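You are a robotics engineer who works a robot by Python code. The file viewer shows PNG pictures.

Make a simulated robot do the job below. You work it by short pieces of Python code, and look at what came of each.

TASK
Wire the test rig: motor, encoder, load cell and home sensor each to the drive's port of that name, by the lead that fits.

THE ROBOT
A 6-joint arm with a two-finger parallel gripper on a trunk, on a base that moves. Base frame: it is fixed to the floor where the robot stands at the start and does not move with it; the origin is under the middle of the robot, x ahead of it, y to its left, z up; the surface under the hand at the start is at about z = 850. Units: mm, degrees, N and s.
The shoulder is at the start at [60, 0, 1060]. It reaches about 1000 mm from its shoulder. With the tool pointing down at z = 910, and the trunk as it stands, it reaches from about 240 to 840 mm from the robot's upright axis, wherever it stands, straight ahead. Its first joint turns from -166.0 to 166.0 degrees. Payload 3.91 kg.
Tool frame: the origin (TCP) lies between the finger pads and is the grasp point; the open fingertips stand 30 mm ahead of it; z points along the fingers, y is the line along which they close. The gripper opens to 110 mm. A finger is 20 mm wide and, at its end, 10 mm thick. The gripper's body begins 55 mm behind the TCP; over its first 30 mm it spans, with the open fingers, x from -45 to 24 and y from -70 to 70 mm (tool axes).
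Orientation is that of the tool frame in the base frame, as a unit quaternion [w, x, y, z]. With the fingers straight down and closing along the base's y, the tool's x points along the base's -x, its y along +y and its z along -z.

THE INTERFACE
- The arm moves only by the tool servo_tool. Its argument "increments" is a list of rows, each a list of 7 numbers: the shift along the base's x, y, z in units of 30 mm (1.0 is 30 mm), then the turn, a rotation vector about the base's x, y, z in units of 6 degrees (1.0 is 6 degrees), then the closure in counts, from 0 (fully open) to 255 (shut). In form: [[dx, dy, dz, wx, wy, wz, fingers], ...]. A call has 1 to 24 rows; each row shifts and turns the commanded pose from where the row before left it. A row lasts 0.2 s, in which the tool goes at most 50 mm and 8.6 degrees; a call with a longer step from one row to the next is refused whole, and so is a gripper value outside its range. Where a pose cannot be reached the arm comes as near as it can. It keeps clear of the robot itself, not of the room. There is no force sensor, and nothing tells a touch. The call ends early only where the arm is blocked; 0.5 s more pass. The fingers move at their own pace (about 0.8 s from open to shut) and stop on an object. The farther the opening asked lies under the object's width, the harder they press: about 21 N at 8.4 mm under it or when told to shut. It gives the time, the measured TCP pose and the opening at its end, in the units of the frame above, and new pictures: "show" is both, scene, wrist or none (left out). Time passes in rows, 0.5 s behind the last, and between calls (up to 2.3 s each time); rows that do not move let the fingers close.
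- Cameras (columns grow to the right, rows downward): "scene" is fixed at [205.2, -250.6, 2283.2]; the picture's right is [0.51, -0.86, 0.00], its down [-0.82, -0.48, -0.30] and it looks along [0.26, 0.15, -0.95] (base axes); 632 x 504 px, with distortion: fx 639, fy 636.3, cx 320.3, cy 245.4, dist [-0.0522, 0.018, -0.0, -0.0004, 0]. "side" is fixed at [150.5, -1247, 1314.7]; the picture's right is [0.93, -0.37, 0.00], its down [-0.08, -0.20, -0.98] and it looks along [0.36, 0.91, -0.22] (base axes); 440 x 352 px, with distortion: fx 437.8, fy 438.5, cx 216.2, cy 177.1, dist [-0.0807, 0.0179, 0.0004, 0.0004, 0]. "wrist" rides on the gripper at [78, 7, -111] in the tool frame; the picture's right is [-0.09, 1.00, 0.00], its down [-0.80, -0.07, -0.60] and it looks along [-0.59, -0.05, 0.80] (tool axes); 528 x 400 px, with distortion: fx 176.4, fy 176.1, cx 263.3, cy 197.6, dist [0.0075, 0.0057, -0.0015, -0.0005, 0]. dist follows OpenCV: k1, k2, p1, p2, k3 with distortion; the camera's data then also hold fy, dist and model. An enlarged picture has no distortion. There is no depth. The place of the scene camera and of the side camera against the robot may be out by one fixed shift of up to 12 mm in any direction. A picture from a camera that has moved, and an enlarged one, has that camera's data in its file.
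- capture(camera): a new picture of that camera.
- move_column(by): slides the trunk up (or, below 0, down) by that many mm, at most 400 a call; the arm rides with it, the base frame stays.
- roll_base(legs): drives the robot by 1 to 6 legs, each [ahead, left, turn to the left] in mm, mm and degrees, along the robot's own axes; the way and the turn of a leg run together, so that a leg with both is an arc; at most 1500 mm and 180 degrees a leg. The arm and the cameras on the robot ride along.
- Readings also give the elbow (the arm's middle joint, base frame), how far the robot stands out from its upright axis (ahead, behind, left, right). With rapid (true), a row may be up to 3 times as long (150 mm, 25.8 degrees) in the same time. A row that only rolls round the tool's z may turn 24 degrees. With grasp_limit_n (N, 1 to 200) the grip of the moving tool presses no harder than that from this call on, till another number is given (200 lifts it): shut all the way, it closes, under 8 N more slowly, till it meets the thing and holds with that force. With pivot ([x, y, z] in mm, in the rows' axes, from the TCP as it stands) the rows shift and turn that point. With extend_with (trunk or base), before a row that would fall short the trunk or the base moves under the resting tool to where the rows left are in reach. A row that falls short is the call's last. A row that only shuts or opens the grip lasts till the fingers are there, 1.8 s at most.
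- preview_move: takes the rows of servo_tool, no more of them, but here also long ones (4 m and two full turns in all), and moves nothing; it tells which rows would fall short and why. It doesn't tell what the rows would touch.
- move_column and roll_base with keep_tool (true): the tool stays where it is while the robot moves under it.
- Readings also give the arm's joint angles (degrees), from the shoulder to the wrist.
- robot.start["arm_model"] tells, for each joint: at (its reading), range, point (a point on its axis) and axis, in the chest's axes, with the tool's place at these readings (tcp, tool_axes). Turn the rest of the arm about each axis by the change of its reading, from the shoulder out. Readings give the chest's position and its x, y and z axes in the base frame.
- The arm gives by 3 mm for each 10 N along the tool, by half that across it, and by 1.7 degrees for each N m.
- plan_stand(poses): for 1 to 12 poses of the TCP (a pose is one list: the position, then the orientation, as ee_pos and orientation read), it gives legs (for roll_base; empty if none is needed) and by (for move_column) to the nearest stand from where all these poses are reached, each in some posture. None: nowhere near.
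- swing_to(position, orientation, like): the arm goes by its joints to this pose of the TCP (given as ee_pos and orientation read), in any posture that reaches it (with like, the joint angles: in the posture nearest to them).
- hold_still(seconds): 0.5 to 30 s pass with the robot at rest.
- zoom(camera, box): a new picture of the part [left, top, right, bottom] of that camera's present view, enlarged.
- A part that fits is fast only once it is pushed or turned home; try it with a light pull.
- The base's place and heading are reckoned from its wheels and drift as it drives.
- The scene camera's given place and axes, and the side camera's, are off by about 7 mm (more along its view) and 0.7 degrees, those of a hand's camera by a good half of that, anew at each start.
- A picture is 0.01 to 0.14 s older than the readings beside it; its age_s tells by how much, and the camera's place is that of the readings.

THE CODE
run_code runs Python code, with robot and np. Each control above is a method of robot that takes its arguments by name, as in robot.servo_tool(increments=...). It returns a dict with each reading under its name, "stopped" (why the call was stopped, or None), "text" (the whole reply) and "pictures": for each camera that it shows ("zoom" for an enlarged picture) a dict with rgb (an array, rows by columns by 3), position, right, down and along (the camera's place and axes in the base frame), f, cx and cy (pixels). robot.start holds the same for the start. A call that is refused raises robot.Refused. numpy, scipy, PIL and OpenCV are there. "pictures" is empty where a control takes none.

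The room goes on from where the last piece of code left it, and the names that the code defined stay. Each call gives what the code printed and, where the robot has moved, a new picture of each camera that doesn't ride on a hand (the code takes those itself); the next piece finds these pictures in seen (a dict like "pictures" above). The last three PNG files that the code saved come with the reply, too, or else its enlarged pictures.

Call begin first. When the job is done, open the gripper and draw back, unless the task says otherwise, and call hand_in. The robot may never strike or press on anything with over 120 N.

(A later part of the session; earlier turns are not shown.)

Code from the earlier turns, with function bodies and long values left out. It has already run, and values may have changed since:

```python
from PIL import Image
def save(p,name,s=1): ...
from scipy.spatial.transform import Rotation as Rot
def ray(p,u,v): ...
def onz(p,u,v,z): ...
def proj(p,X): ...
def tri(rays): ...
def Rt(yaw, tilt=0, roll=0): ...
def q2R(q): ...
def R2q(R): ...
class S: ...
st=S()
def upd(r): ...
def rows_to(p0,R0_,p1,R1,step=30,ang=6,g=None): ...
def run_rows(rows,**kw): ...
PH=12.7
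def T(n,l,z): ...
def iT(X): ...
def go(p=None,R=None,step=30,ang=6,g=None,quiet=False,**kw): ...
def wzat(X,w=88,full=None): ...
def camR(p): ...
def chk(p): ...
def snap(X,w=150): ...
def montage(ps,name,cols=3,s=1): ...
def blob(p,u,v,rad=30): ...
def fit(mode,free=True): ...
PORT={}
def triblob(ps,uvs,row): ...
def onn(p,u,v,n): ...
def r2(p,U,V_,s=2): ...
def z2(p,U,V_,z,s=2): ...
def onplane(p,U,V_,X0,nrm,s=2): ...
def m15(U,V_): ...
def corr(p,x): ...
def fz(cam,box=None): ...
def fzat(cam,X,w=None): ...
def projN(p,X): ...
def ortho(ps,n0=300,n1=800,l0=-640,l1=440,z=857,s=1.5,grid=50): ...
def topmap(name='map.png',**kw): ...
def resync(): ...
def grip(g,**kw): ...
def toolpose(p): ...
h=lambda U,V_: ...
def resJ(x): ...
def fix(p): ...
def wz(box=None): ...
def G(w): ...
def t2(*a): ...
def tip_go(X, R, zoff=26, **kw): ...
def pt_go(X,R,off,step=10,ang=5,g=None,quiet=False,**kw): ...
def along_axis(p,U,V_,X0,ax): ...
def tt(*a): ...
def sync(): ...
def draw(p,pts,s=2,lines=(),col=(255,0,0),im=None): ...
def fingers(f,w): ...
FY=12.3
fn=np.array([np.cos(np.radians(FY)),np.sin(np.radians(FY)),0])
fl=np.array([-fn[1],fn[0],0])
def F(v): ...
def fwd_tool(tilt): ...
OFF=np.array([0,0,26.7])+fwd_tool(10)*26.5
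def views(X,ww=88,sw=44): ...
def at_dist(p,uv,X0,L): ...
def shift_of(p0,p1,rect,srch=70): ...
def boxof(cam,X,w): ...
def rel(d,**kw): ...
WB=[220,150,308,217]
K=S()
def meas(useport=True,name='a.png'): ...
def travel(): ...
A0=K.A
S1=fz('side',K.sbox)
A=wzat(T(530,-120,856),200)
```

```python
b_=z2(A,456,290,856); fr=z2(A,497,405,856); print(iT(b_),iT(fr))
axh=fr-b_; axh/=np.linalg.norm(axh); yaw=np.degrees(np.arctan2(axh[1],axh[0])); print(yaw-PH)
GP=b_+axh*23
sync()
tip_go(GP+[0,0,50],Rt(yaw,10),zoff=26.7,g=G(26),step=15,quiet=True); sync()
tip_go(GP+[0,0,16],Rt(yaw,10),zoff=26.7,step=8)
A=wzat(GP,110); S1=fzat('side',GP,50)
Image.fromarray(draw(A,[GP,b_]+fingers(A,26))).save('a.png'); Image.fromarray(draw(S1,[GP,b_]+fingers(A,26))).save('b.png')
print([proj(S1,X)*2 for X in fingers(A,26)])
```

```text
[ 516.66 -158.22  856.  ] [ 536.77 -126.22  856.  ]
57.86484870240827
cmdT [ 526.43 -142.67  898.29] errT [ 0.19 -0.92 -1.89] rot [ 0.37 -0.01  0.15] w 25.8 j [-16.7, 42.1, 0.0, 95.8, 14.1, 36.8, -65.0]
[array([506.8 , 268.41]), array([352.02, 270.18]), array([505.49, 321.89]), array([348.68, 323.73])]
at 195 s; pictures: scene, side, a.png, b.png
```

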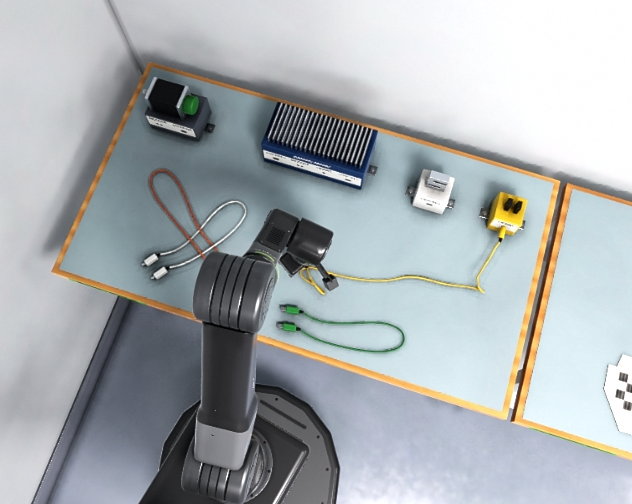

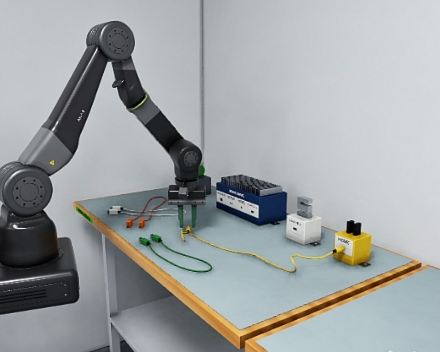

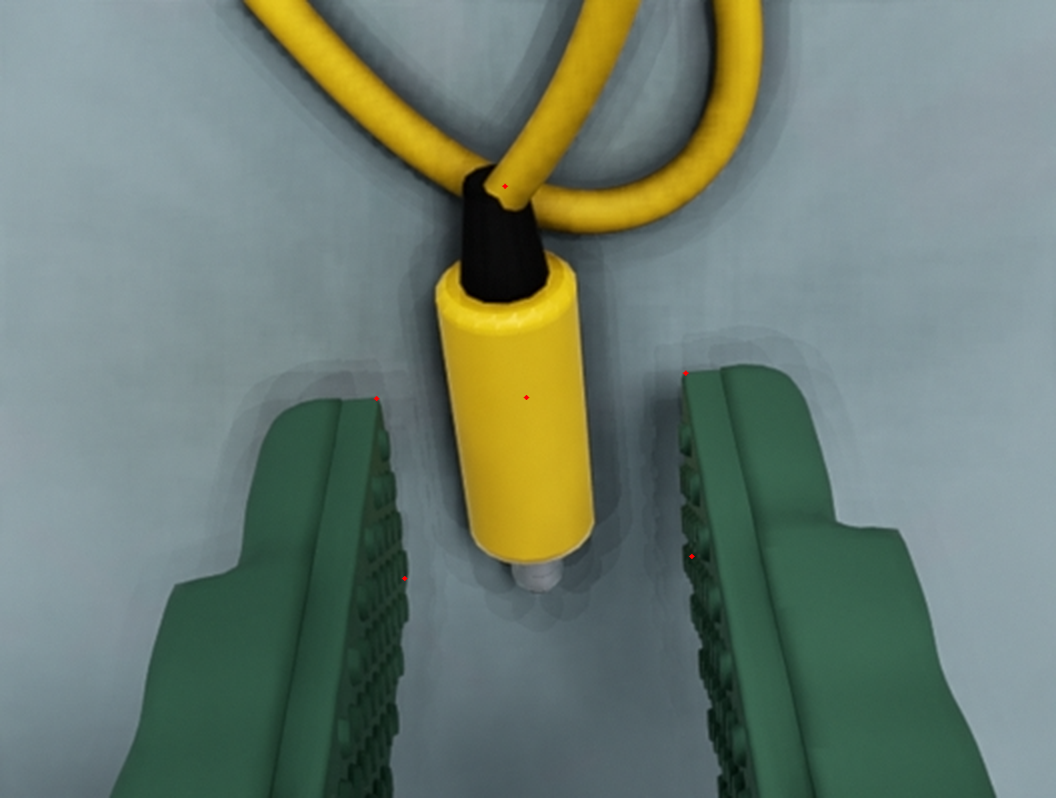

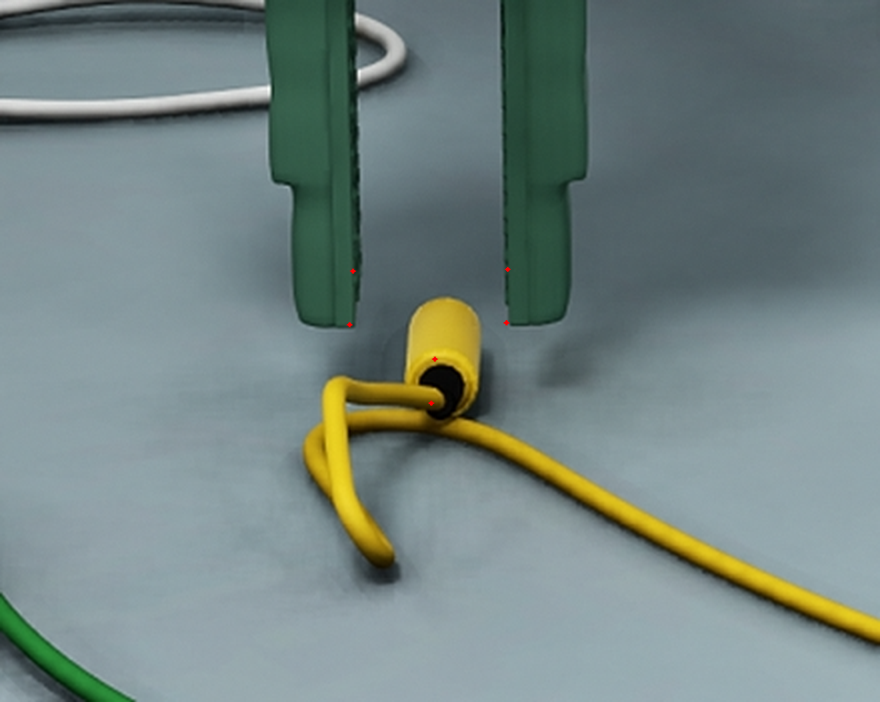

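```python
b2=t2((A,(497,186)),(S1,(437,398)))
s2=z2(A,537,568,b2[2]); print(iT(s2),np.linalg.norm(s2-b2))
s2=z2(A,537,568,b2[2]-0.5); b2[2]-=0.5
axh=(s2-b2); axh/=np.linalg.norm(axh); yaw=np.degrees(np.arctan2(axh[1],axh[0])); print(yaw-PH)
GP=s2-23.5*axh
st.cp=A['P'].copy(); st.cR=A['Rt'].copy()
tip_go(GP,Rt(yaw,10),zoff=26.7,step=4)
print(grip(255))
go(st.cp+[0,0,50],step=8,quiet=True)
pt_go(PORT['dH']-fn*45,Rt(FY,10),OFF,step=12,quiet=True); sync()
pt_go(PORT['dH']-fn*15,Rt(FY,10),OFF,step=8)
def pre(port):
    K.port=port; K.sbox=boxof('side',port-fn*25,44)
    A=wz(WB); S1=fz('side',K.sbox); tipw=A['P']+A['Rt']@OFF
    Image.fromarray(draw(A,[tipw,port])).save('a.png'); Image.fromarray(draw(S1,[tipw,port])).save('b.png')
    return A,S1
A,S1=pre(PORT['dH'])
```

```text
[ 517.08 -159.21  857.02] [0.26, 0.26]
[ 541.05 -120.59  857.02] 45.457358105278814
58.14095272677062
cmdT [ 526.47 -144.1   882.81] errT [ 0.28 -1.16  1.49] rot [ 0.37 -0.01 -0.13] w 25.8 j [-16.4, 43.8, 0.0, 95.7, 14.7, 35.3, -66.0]
11.9
cmdT [ 700.21 -128.82  915.97] errT [-0.13 -1.06  0.23] rot [-0.01  0.08 -0.43] w 11.9 j [-20.0, 54.2, 0.0, 67.7, -1.9, 48.2, 9.2]
at 203 s; pictures: scene, side, a.png, b.png
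```

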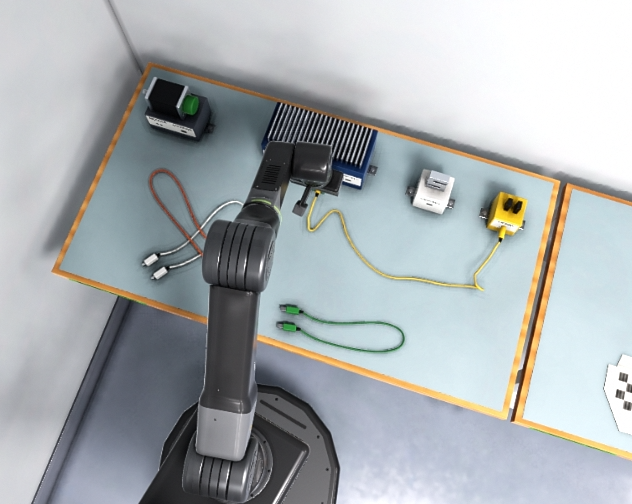

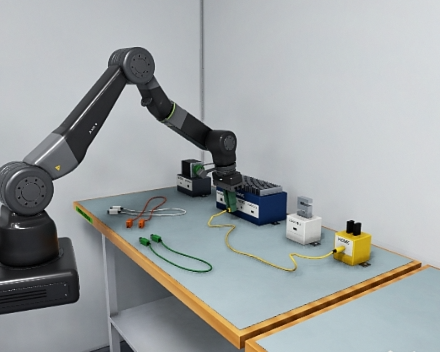

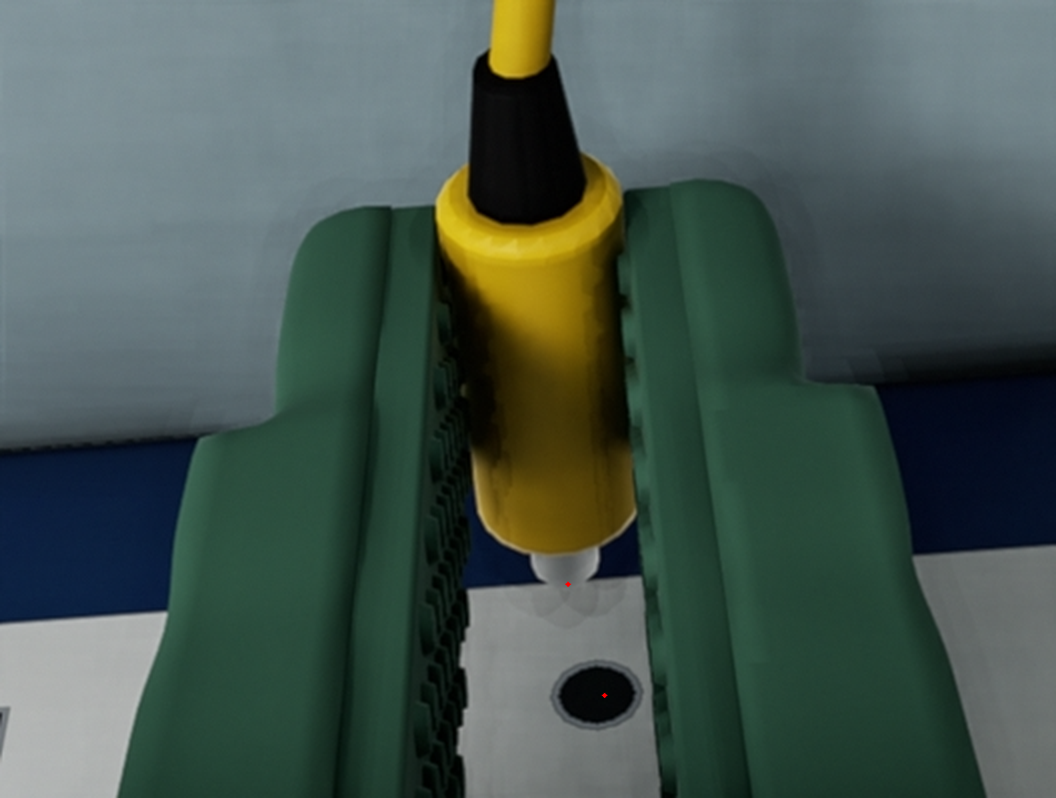

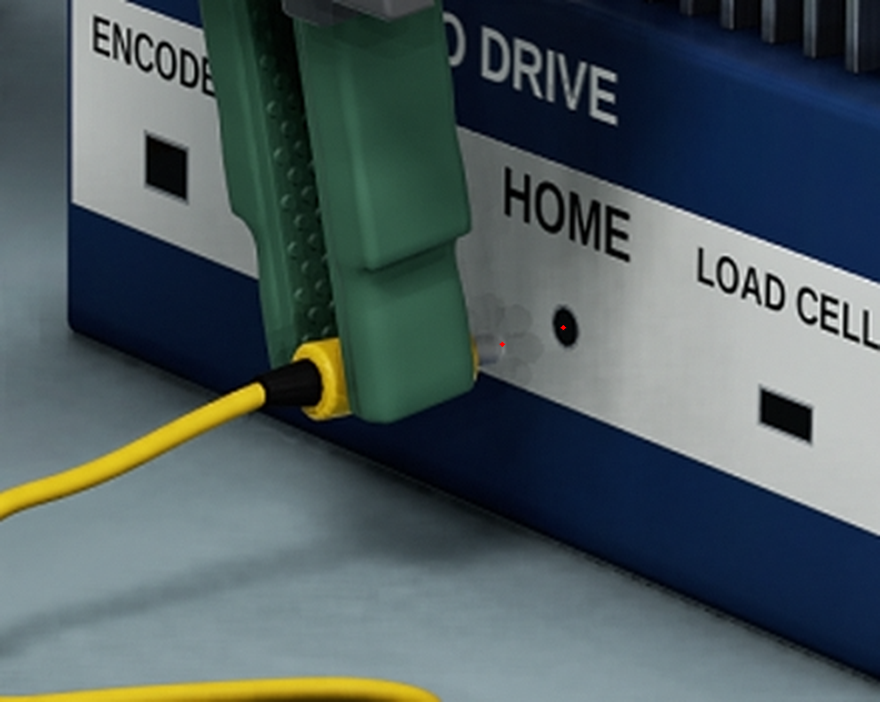

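```python
def setup(A,S1,wport,sport,wref,sref,wtip,L=None,stip=None,rect=None):
    Pq=t2((A,wport),(S1,sport)); Rr=t2((A,wref),(S1,sref))
    if L is not None:
        Tt=at_dist(A,wtip,Rr,L); a=F(Tt-Rr); print('by length: port-tip',F(Pq-Tt),'yaw',np.degrees(np.arctan2(a[1],a[0])),'pitch',np.degrees(np.arctan2(a[2],a[0])))
    if stip is not None:
        T2=t2((A,wtip),(S1,stip)); a=F(T2-Rr); print('by stereo: port-tip',F(Pq-T2),'yaw',np.degrees(np.arctan2(a[1],a[0])),'pitch',np.degrees(np.arctan2(a[2],a[0])),'len',np.linalg.norm(a))
        Tt=T2 if L is None else (Tt+T2)/2
    K.S0=S1; K.A0=A; K.rect=rect; K.sref=np.array(sref,float); K.sport=sport; K.refdir=r2(A,*wref)[1]@A['Rt']; K.tipv=(Tt-Rr)@A['Rt']; K.Pq=Pq
    return F(Pq-Tt)
d=setup(A,S1,(597,694),(565,327),(526,188),(310,382),(565,553),36.7,(496,348),(285,335,440,420))
rel([d[0]-8,d[1],d[2]],step=3)
d=meas()
```

```text
[ 746.28 -129.78  889.73] [0.14, 0.14]
[ 692.16 -130.66  889.47] [0.08, 0.08]
by length: port-tip [17.42  1.4   0.73] yaw -0.22117322391407893 pitch -0.7318098987299816
[ 730.05 -131.26  888.72] [0.65, 0.65]
by stereo: port-tip [16.22  1.59  1.01] yaw -0.4986762356539649 pitch -1.1246581439218604 len 37.90107783088535
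cmdT [ 709.04 -127.39  916.84] errT [-0.96 -1.53  1.96] rot [-0.01  0.08 -0.43] w 11.9 j [-20.0, 54.9, 0.0, 65.7, -1.9, 49.4, 9.2]
port-tip [ 8.54  0.35 -1.47] [0.68, 0.68] [0.62, 0.62] q 0.99
at 204 s; pictures: scene, side, a.png
```

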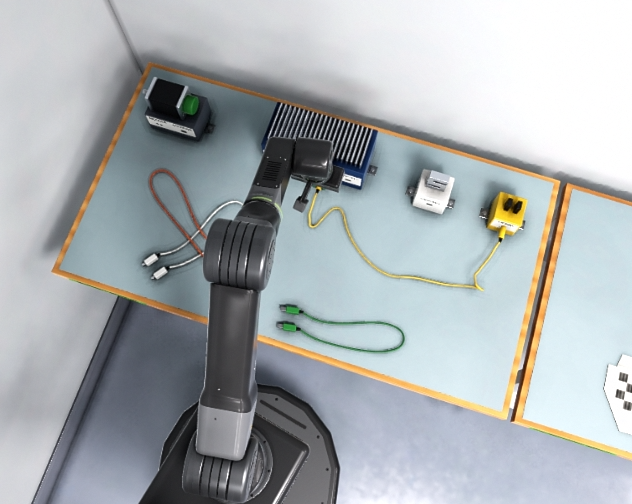

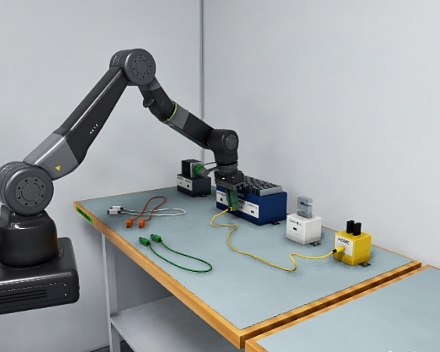

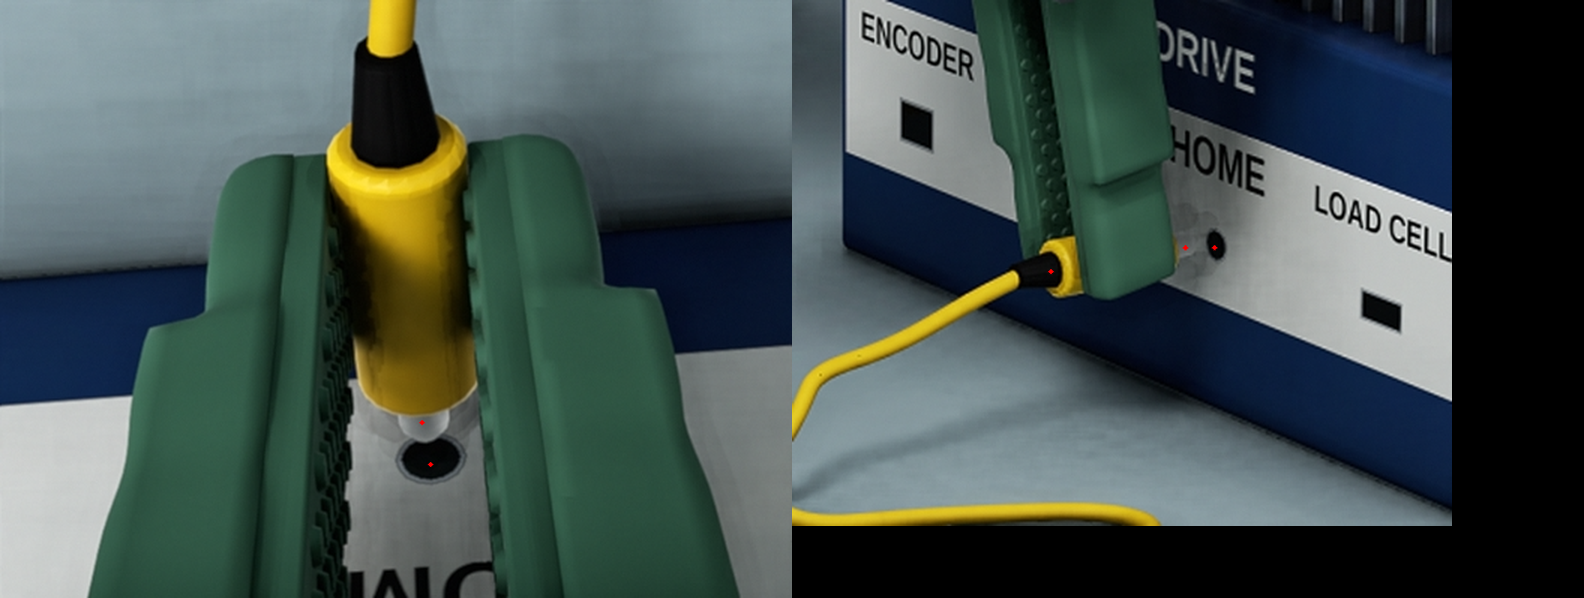

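```python
def align(n=5,tol=0.35,stand=None):
    for i in range(n):
        d=meas()
        if abs(d[1])<tol and abs(d[2])<tol: break
        rel([0 if stand is None else d[0]-stand,d[1]*0.85,d[2]*0.85],step=1,quiet=True)
    return d
def slip(): 
    s_,q=shift_of(K.A0,wz(WB),(480,150,580,330),20); return s_
def push(steps):
    for dd in steps:
        r=rel([dd,0,0],step=1.5,quiet=True); S1=fz('side',K.sbox); sh,q=shift_of(K.S0,S1,K.rect)
        Rr=onplane(S1,*(K.sref+sh),K.Pq,fl); d=F(K.Pq-Rr-st.cR@K.tipv)
        print('step',dd,'cmd n',round(st.cp@fn,1),'gap',d[[0,2]],'q',round(q,2),'err',F(st.p-st.cp),'rot',Rot.from_matrix(st.R@st.cR.T).as_rotvec(degrees=True),'slip',slip())
        if r['stopped']: break
d=align()
push([d[0]-4,3,2.5,2.5])
meas(False,'b.png')
```

```text
port-tip [ 8.54  0.35 -1.47] [0.68, 0.68] [0.62, 0.62] q 0.99
port-tip [ 8.42  0.23 -0.31] [0.38, 0.38] [0.33, 0.33] q 0.99
step 4.421208517011184 cmd n 714.3 gap [4.31 0.42] q 0.99 err [-0.66 -1.84  0.61] rot [-0.01  0.08 -0.43] slip [-0.14 -0.07]
step 3 cmd n 717.3 gap [1.51 0.17] q 0.99 err [-0.86  0.21  0.41] rot [-0.02  0.19 -0.43] slip [-0.24  0.02]
step 2.5 cmd n 719.8 gap [-0.45  0.06] q 0.99 err [-1.2  -2.1   1.41] rot [-0.15  0.29 -0.44] slip [-0.26 -0.01]
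step 2.5 cmd n 722.3 gap [-1.67 -0.01] q 0.98 err [-4.4  -2.46  1.01] rot [-0.16  0.41 -0.44] slip [-0.29 -0.02]
port-tip(no blob) [-2.14 -0.44  0.58] [0.05, 0.05] q 0.98
at 207 s; pictures: scene, side, a.png, b.png
```

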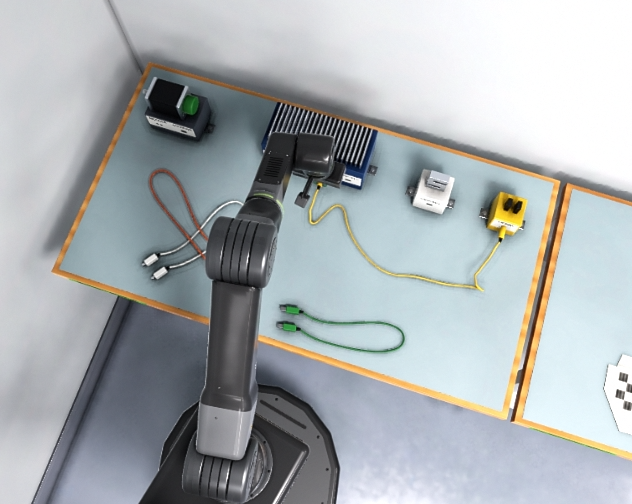

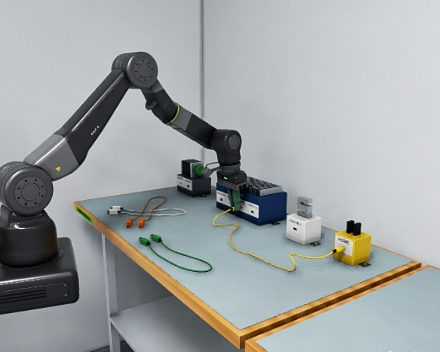

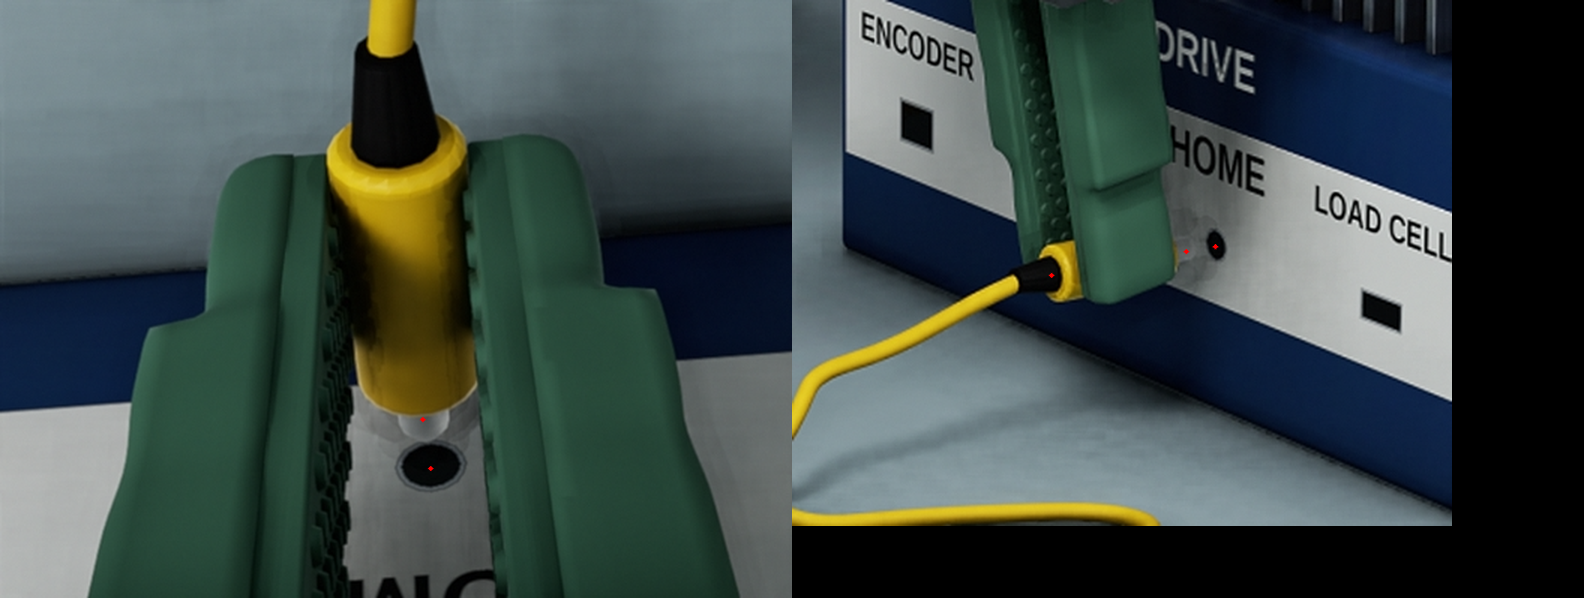

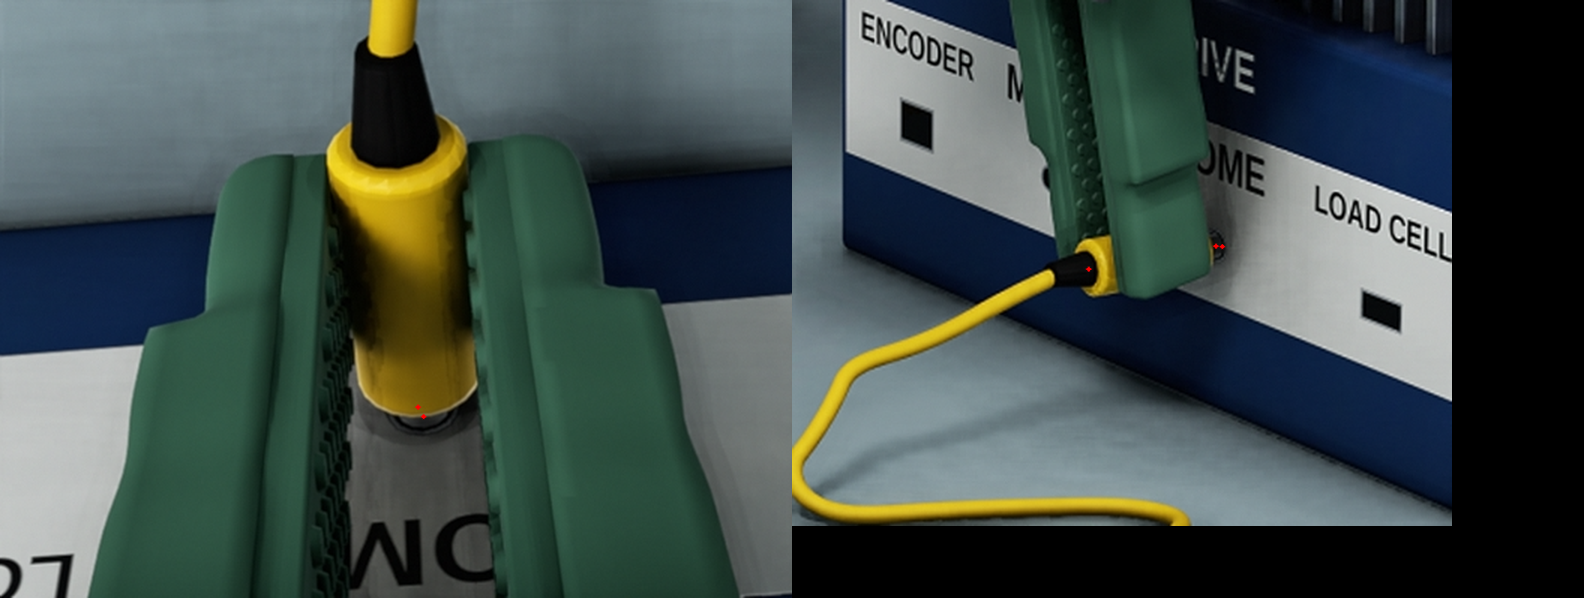

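```python
push([2.5,2.5,2.5,2.5,1.5])
meas(False,'a.png')
```

```text
step 2.5 cmd n 724.8 gap [-2.97 -0.15] q 0.98 err [-3.38 -2.31  1.51] rot [-0.21  0.75 -0.32] slip [-0.26 -0.02]
step 2.5 cmd n 727.3 gap [-5.72 -0.13] q 0.97 err [-3.01 -1.81  1.01] rot [-0.21  0.75 -0.32] slip [-0.35 -0.05]
step 2.5 cmd n 729.8 gap [-7.67 -0.12] q 0.97 err [-3.6  -1.51  1.91] rot [-0.21  0.75 -0.32] slip [-0.35 -0.07]
step 2.5 cmd n 732.3 gap [-7.68 -0.23] q 0.96 err [-6.   -1.53  2.01] rot [-0.32  0.85 -0.44] slip [-0.41 -0.1 ]
step 1.5 cmd n 733.8 gap [-7.73 -0.32] q 0.96 err [-7.41 -1.55  2.11] rot [-0.23  1.1  -0.44] slip [-0.53 -0.2 ]
port-tip(no blob) [-7.53 -0.11  0.73] [0.41, 0.41] q 0.96
at 210 s; pictures: scene, side, a.png
```

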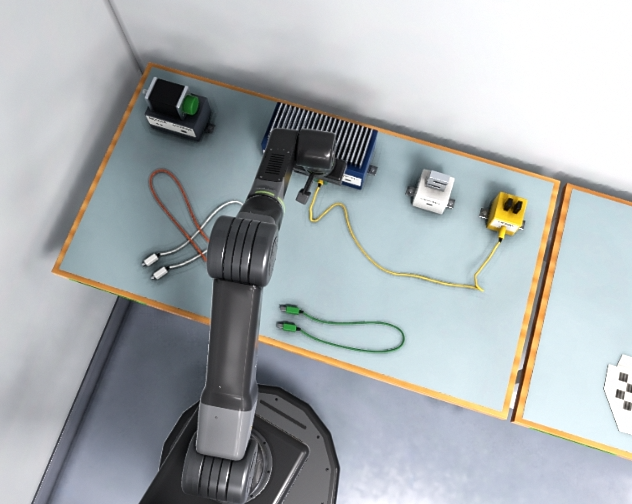

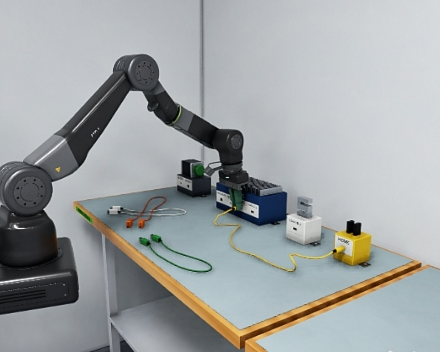

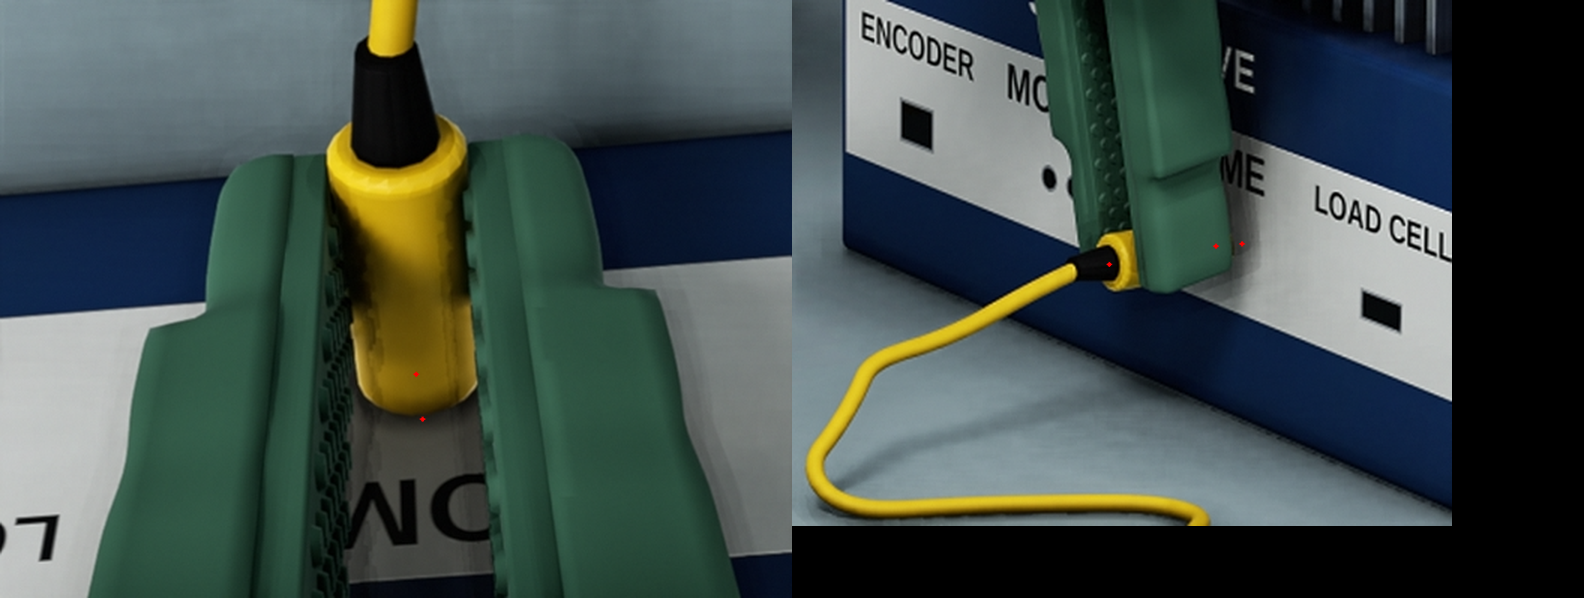

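```python
def finish(nneutral,wopen,name='a.png'):
    push([nneutral-st.cp@fn,-2.3,6.8,-4.2])
    print(grip(G(wopen)))
    go(st.cp-st.cR[:,2]*45,step=8,quiet=True)
    rel([-15,0,15],quiet=True)
    S1=fz('side',K.sbox); A=wzat(K.port-fn*20,100)
    rel([-30,0,60],quiet=True); sync()
    montage([S1,A],name,2,1.5)
finish(726.3,26)
def park(): go(T(560,-620,1120),Rt(PH-20,0),step=40,quiet=True)
park(); topmap(l0=-450)
```

```text
step -7.531055209489637 cmd n 726.3 gap [-7.69  0.06] q 0.96 err [-0.17 -1.49  1.71] rot [-0.29  0.51 -0.45] slip [-0.5  -0.42]
step -2.3 cmd n 724.0 gap [-7.61  0.27] q 0.97 err [ 1.94 -1.44  1.51] rot [-0.1  -0.05 -0.56] slip [-0.39 -0.39]
step 6.8 cmd n 730.8 gap [-7.71 -0.12] q 0.97 err [-4.45 -1.43  1.91] rot [-0.31  0.74 -0.45] slip [-0.59 -0.48]
step -4.2 cmd n 726.6 gap [-7.69  0.09] q 0.96 err [-0.47 -1.49  1.71] rot [-0.26  0.28 -0.45] slip [-0.47 -0.44]
25.8
at 222 s; pictures: scene, side, a.png, map.png
```

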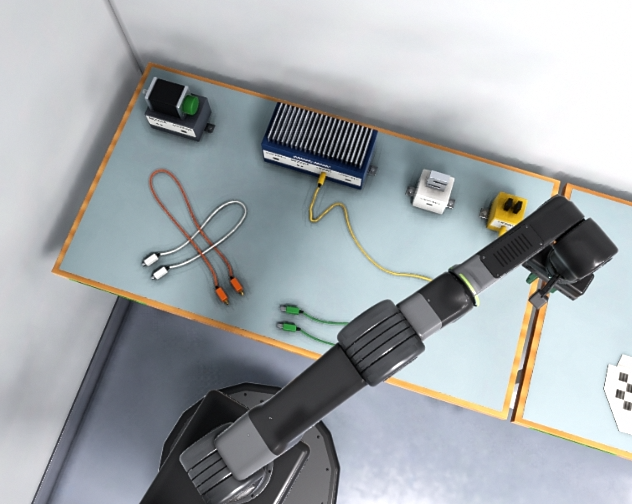

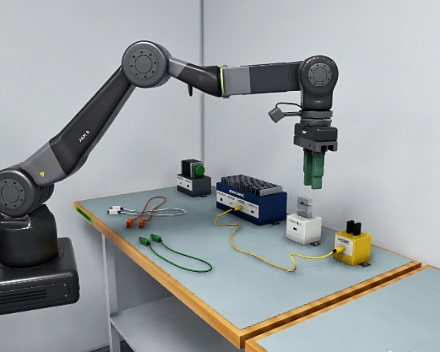

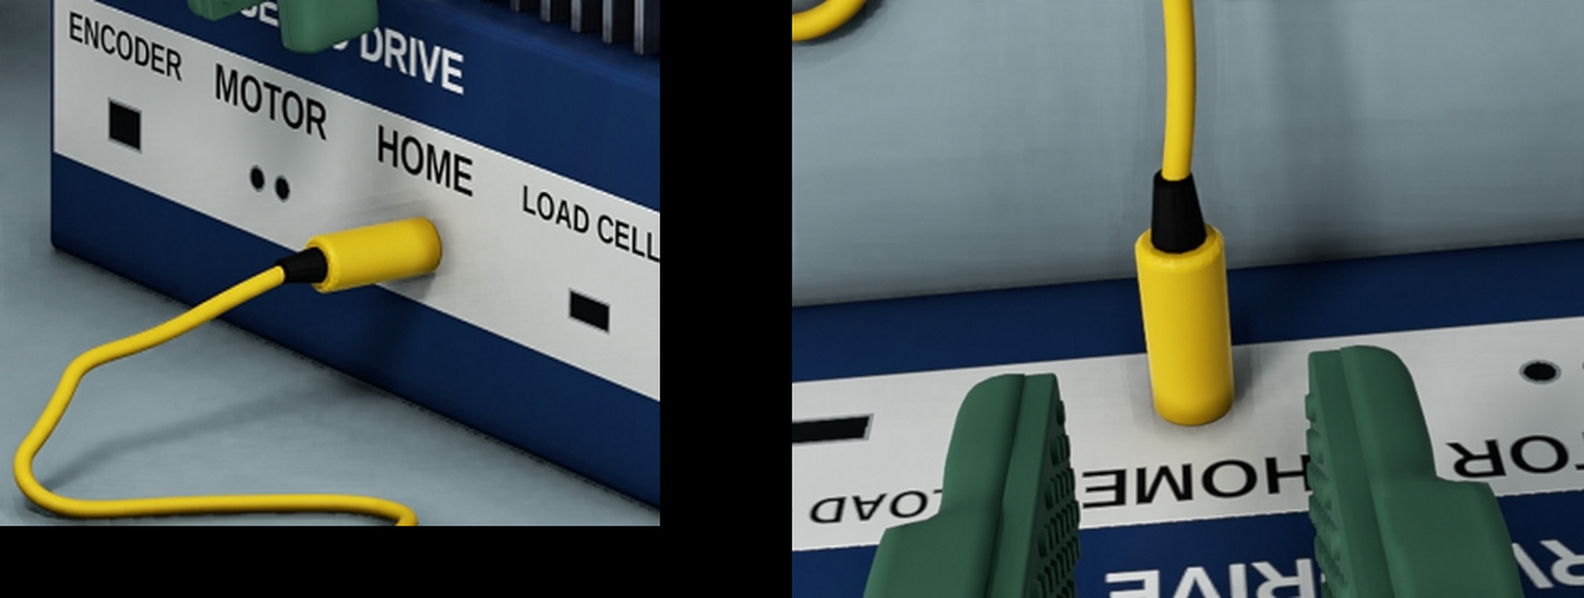

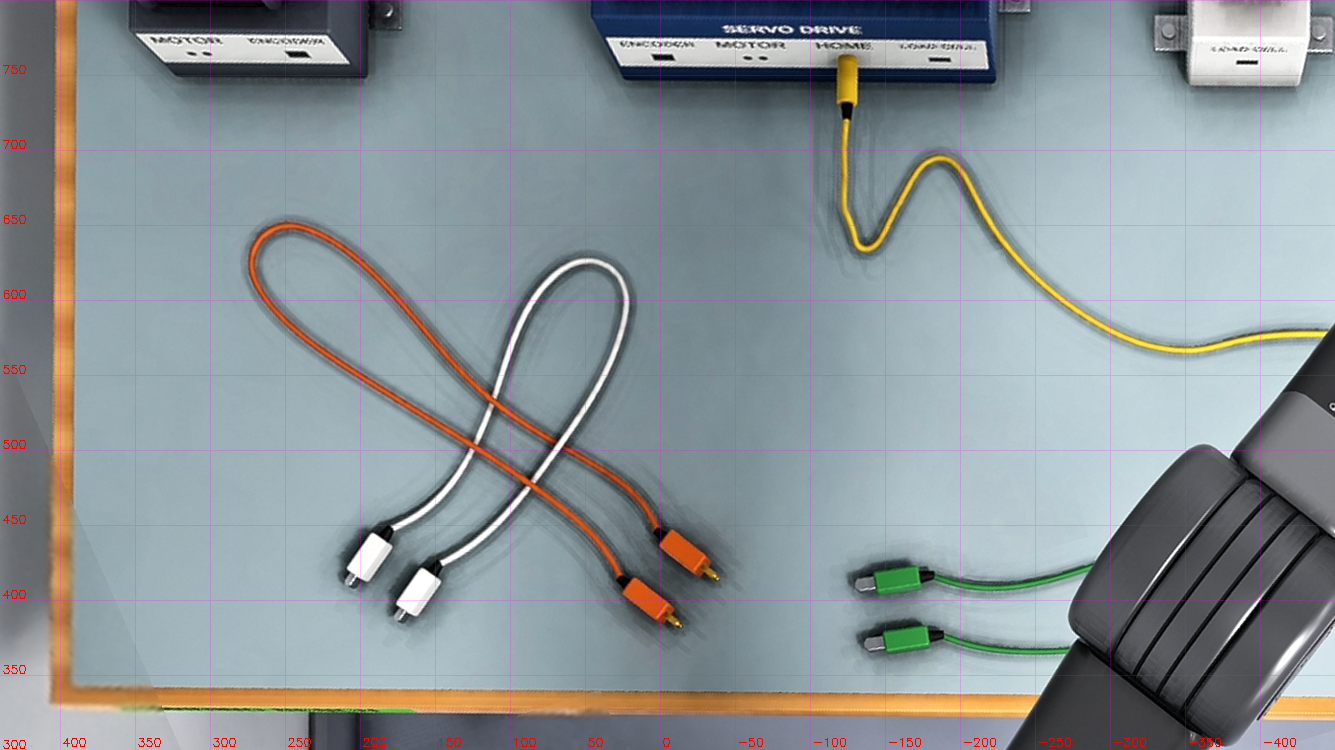

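```python
go(T(450,-100,1050),Rt(PH-60,0),step=40,g=G(60),quiet=True)
go(T(405,20,945),Rt(PH-60,10)); sync()
A=wzat(T(398,10,860),130); save(A,'a.png',2)
go(T(400,15,945),Rt(PH-125,0),g=G(30)); sync()
B=wzat(T(398,10,860),130); save(B,'b.png',2)
S1=fzat('side',T(398,10,880),60); save(S1,'c.png',2)
```

```text
cmdT [405.  20. 945.] errT [-0.31  0.43 -1.3 ] rot [-0.43 -0.08  0.17] w 59.8 j [-52.8, 31.4, 0.0, 111.3, -15.9, 40.3, 112.3]
cmdT [400.  15. 945.] errT [ 1.38 -0.18  1.1 ] rot [ 0.03 -0.25  0.13] w 30.6 j [-47.3, 29.9, 0.0, 109.1, -0.2, 40.8, 159.7]
at 231 s; pictures: scene, side, a.png, b.png, c.png
```

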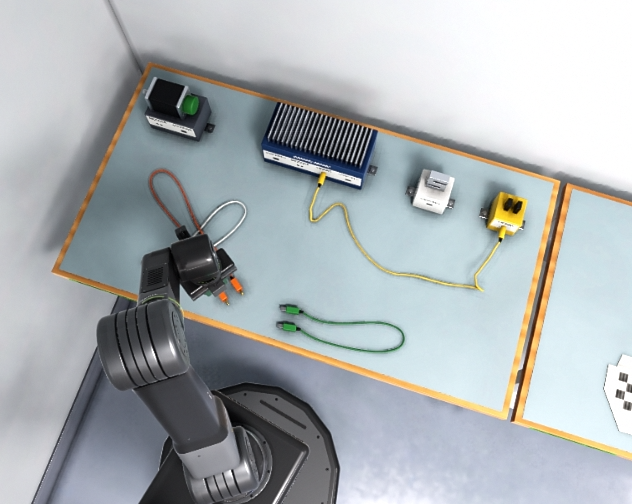

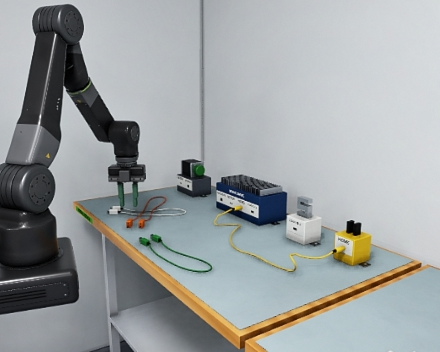

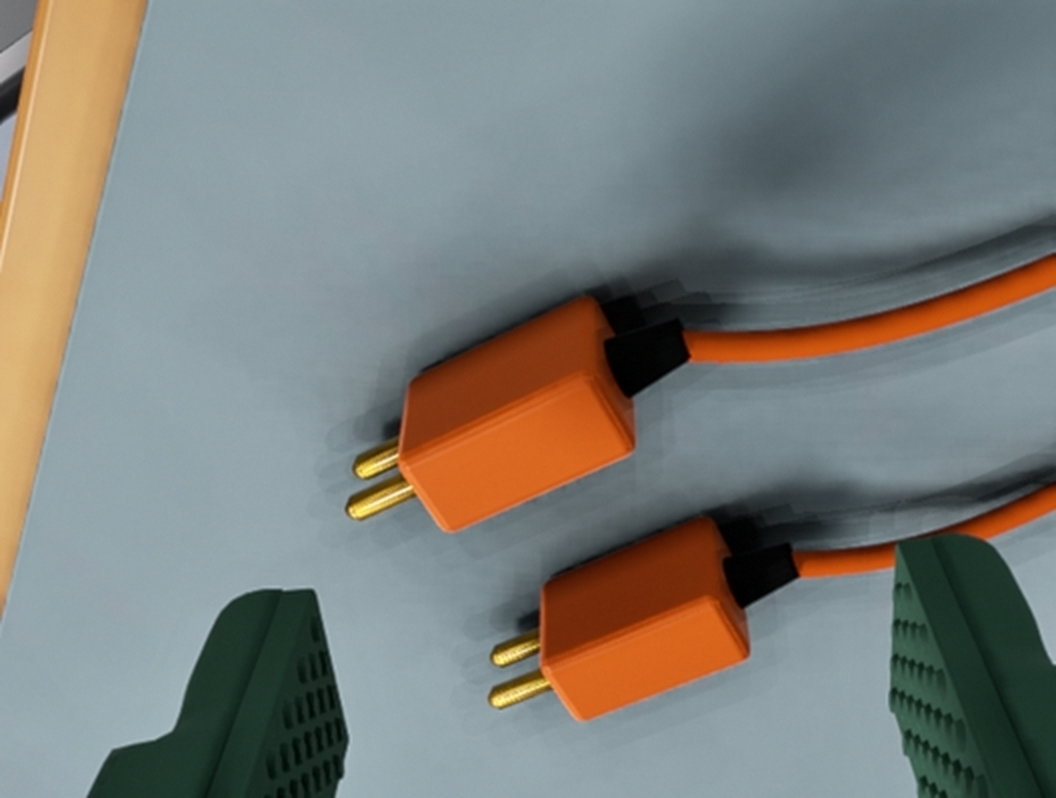

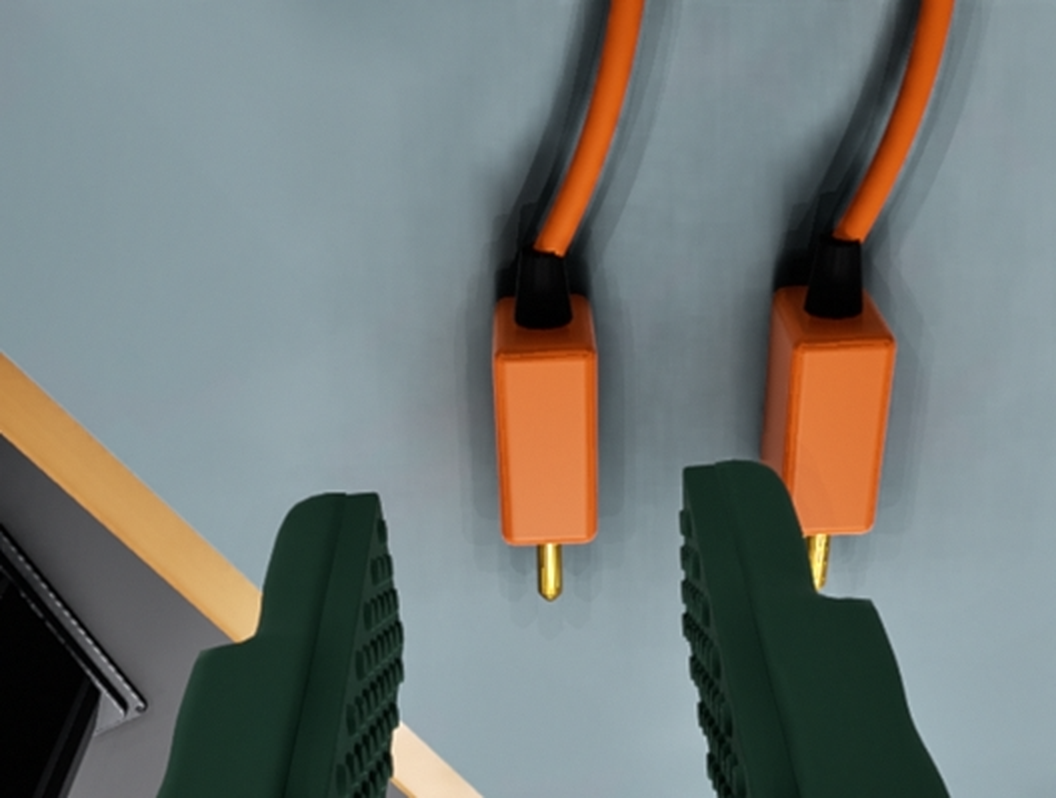

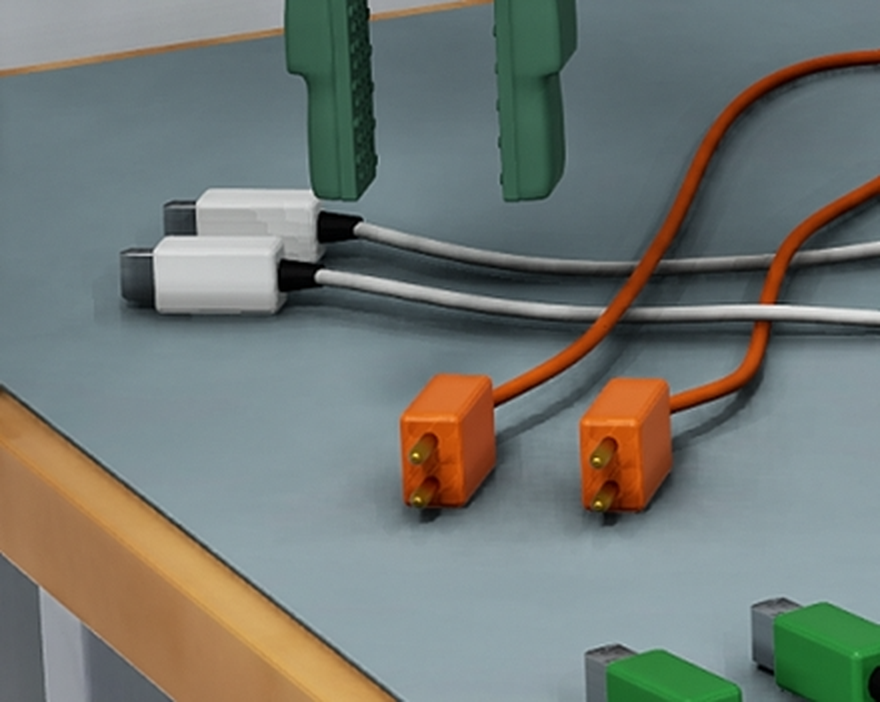

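```python
pt=t2((A,(348,511)),(B,(550,600)),(S1,(417,458)))
pb=t2((A,(354,470)),(S1,(418,503)))
be=t2((A,(686,340)),(B,(543,251)))
c1=t2((A,(585,372)),(B,(497,355)),(S1,(432,376)))
c2=t2((A,(634,450)),(B,(595,353)),(S1,(491,377)))
c3=t2((A,(402,462)),(B,(503,543)),(S1,(401,418)))
c4=t2((A,(450,532)),(B,(595,542)),(S1,(463,421)))
print('w',np.linalg.norm(c1-c2),np.linalg.norm(c3-c4),'L',np.linalg.norm(c1-c3),np.linalg.norm(c2-c4),'pins',np.linalg.norm(pt-pb),'total',np.linalg.norm((pt+pb)/2-be))
print('bottom',iT(onplane(S1,462,507,c4,(c4-c2)/np.linalg.norm(c4-c2))))
print([proj(S1,X)*2 for X in fingers(B,30.6)])
for roll in (50,-50):
    Rr_=Rt(FY,0,roll); X=T(655,-30,862); p=X-Rr_@[0,0,32]
    rows=rows_to(st.cp,st.cR,T(655,-30,950),Rt(FY,0),200,40)+rows_to(T(655,-30,950),Rt(FY,0),p,Rr_,50,10)
    r=robot.preview_move(increments=rows); print(roll,'tool z',iT(Rr_[:,2]),r['text'])
```

```text
[380.64 -14.67 865.22] [0.66, 0.7, 0.63]
[380.47 -14.12 854.85] [0.51, 0.51]
[413.02  25.74 860.75] [0.83, 0.83]
[400.46  21.59 870.48] [0.44, 1.05, 1.17]
[410.95  13.74 870.54] [0.77, 1.03, 0.89]
[383.51  -0.54 870.17] [1.02, 0.65, 1.03]
[393.8   -9.03 869.75] [0.84, 0.79, 0.43]
w 13.105681415163223 13.355117618691114 L 27.877926490645727 28.51965603050196 pins 10.383675044507363 total 51.631967054781
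bottom [392.84  -7.61 849.42]
[array([363.99, 206.21]), array([510.35, 206.61]), array([382.91, 181.28]), array([527.32, 181.67])]
50 tool z [ 0.01  0.77 -0.64] every row is in reach
-50 tool z [-0.01 -0.77 -0.64] every row is in reach
at 231 s; pictures: scene, side
```

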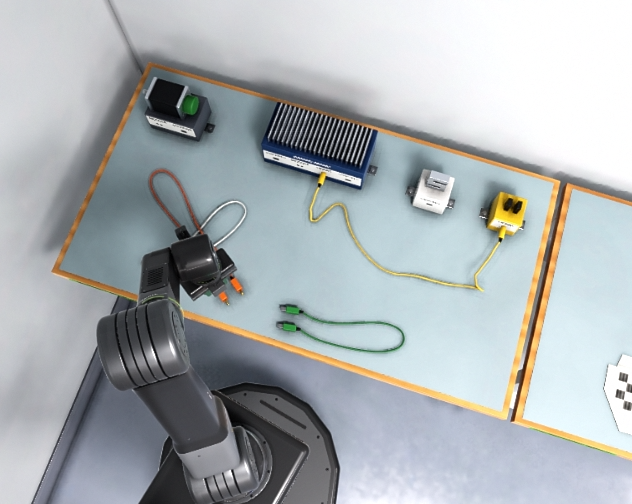

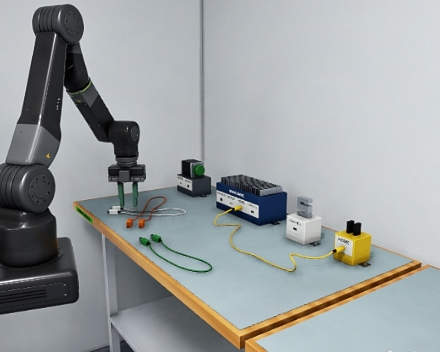

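```python
C=(c1+c2+c3+c4)/4; axh=((c3+c4)-(c1+c2)); axh[2]=0; axh/=np.linalg.norm(axh); yaw=np.degrees(np.arctan2(axh[1],axh[0])); print(iT(C),yaw-PH)
st.cp=B['P'].copy(); st.cR=B['Rt'].copy()
go([C[0],C[1],910],Rt(yaw,0),step=12,g=G(26),quiet=True); f=sync()
go([C[0],C[1],891],Rt(yaw,0),step=6)
A=wzat(C,110)
print(grip(255))
A2=wzat(C,110)
go(st.cp+[0,0,90],step=12,quiet=True)
CEN=np.array([0,0,32.])
pt_go(T(640,-40,940),Rt(PH-20,0),CEN,step=14,ang=6)
sync()
pt_go(T(640,-40,882),Rt(PH-20,0,-50),CEN,step=8,ang=4)
S1=fzat('side',T(640,-40,870),50); A3=wzat(T(640,-40,875),110)
montage([A,A2,S1,A3],'a.png',2,1.3)
```

```text
[397.18   6.44 870.23] -127.22126135889653
cmdT [397.18   6.44 891.  ] errT [1.56 0.78 1.  ] rot [ 0.44 -0.26  0.03] w 25.7 j [-46.6, 37.0, 0.0, 111.9, 0.3, 30.6, 160.8]
13.3
cmdT [640. -40. 972.] errT [0.09 1.02 0.4 ] rot [-0.21  0.36  0.3 ] w 13.3 j [-29.1, 47.8, 0.0, 68.6, 0.0, 63.8, 36.0]
cmdT [648.38 -16.96 902.57] errT [ 0.59 -0.33 -1.07] rot [ 0.2  -0.11 -0.5 ] w 13.3 j [-40.2, 72.4, 0.0, 48.8, -31.3, 98.5, 54.6]
at 243 s; pictures: scene, side, a.png
```

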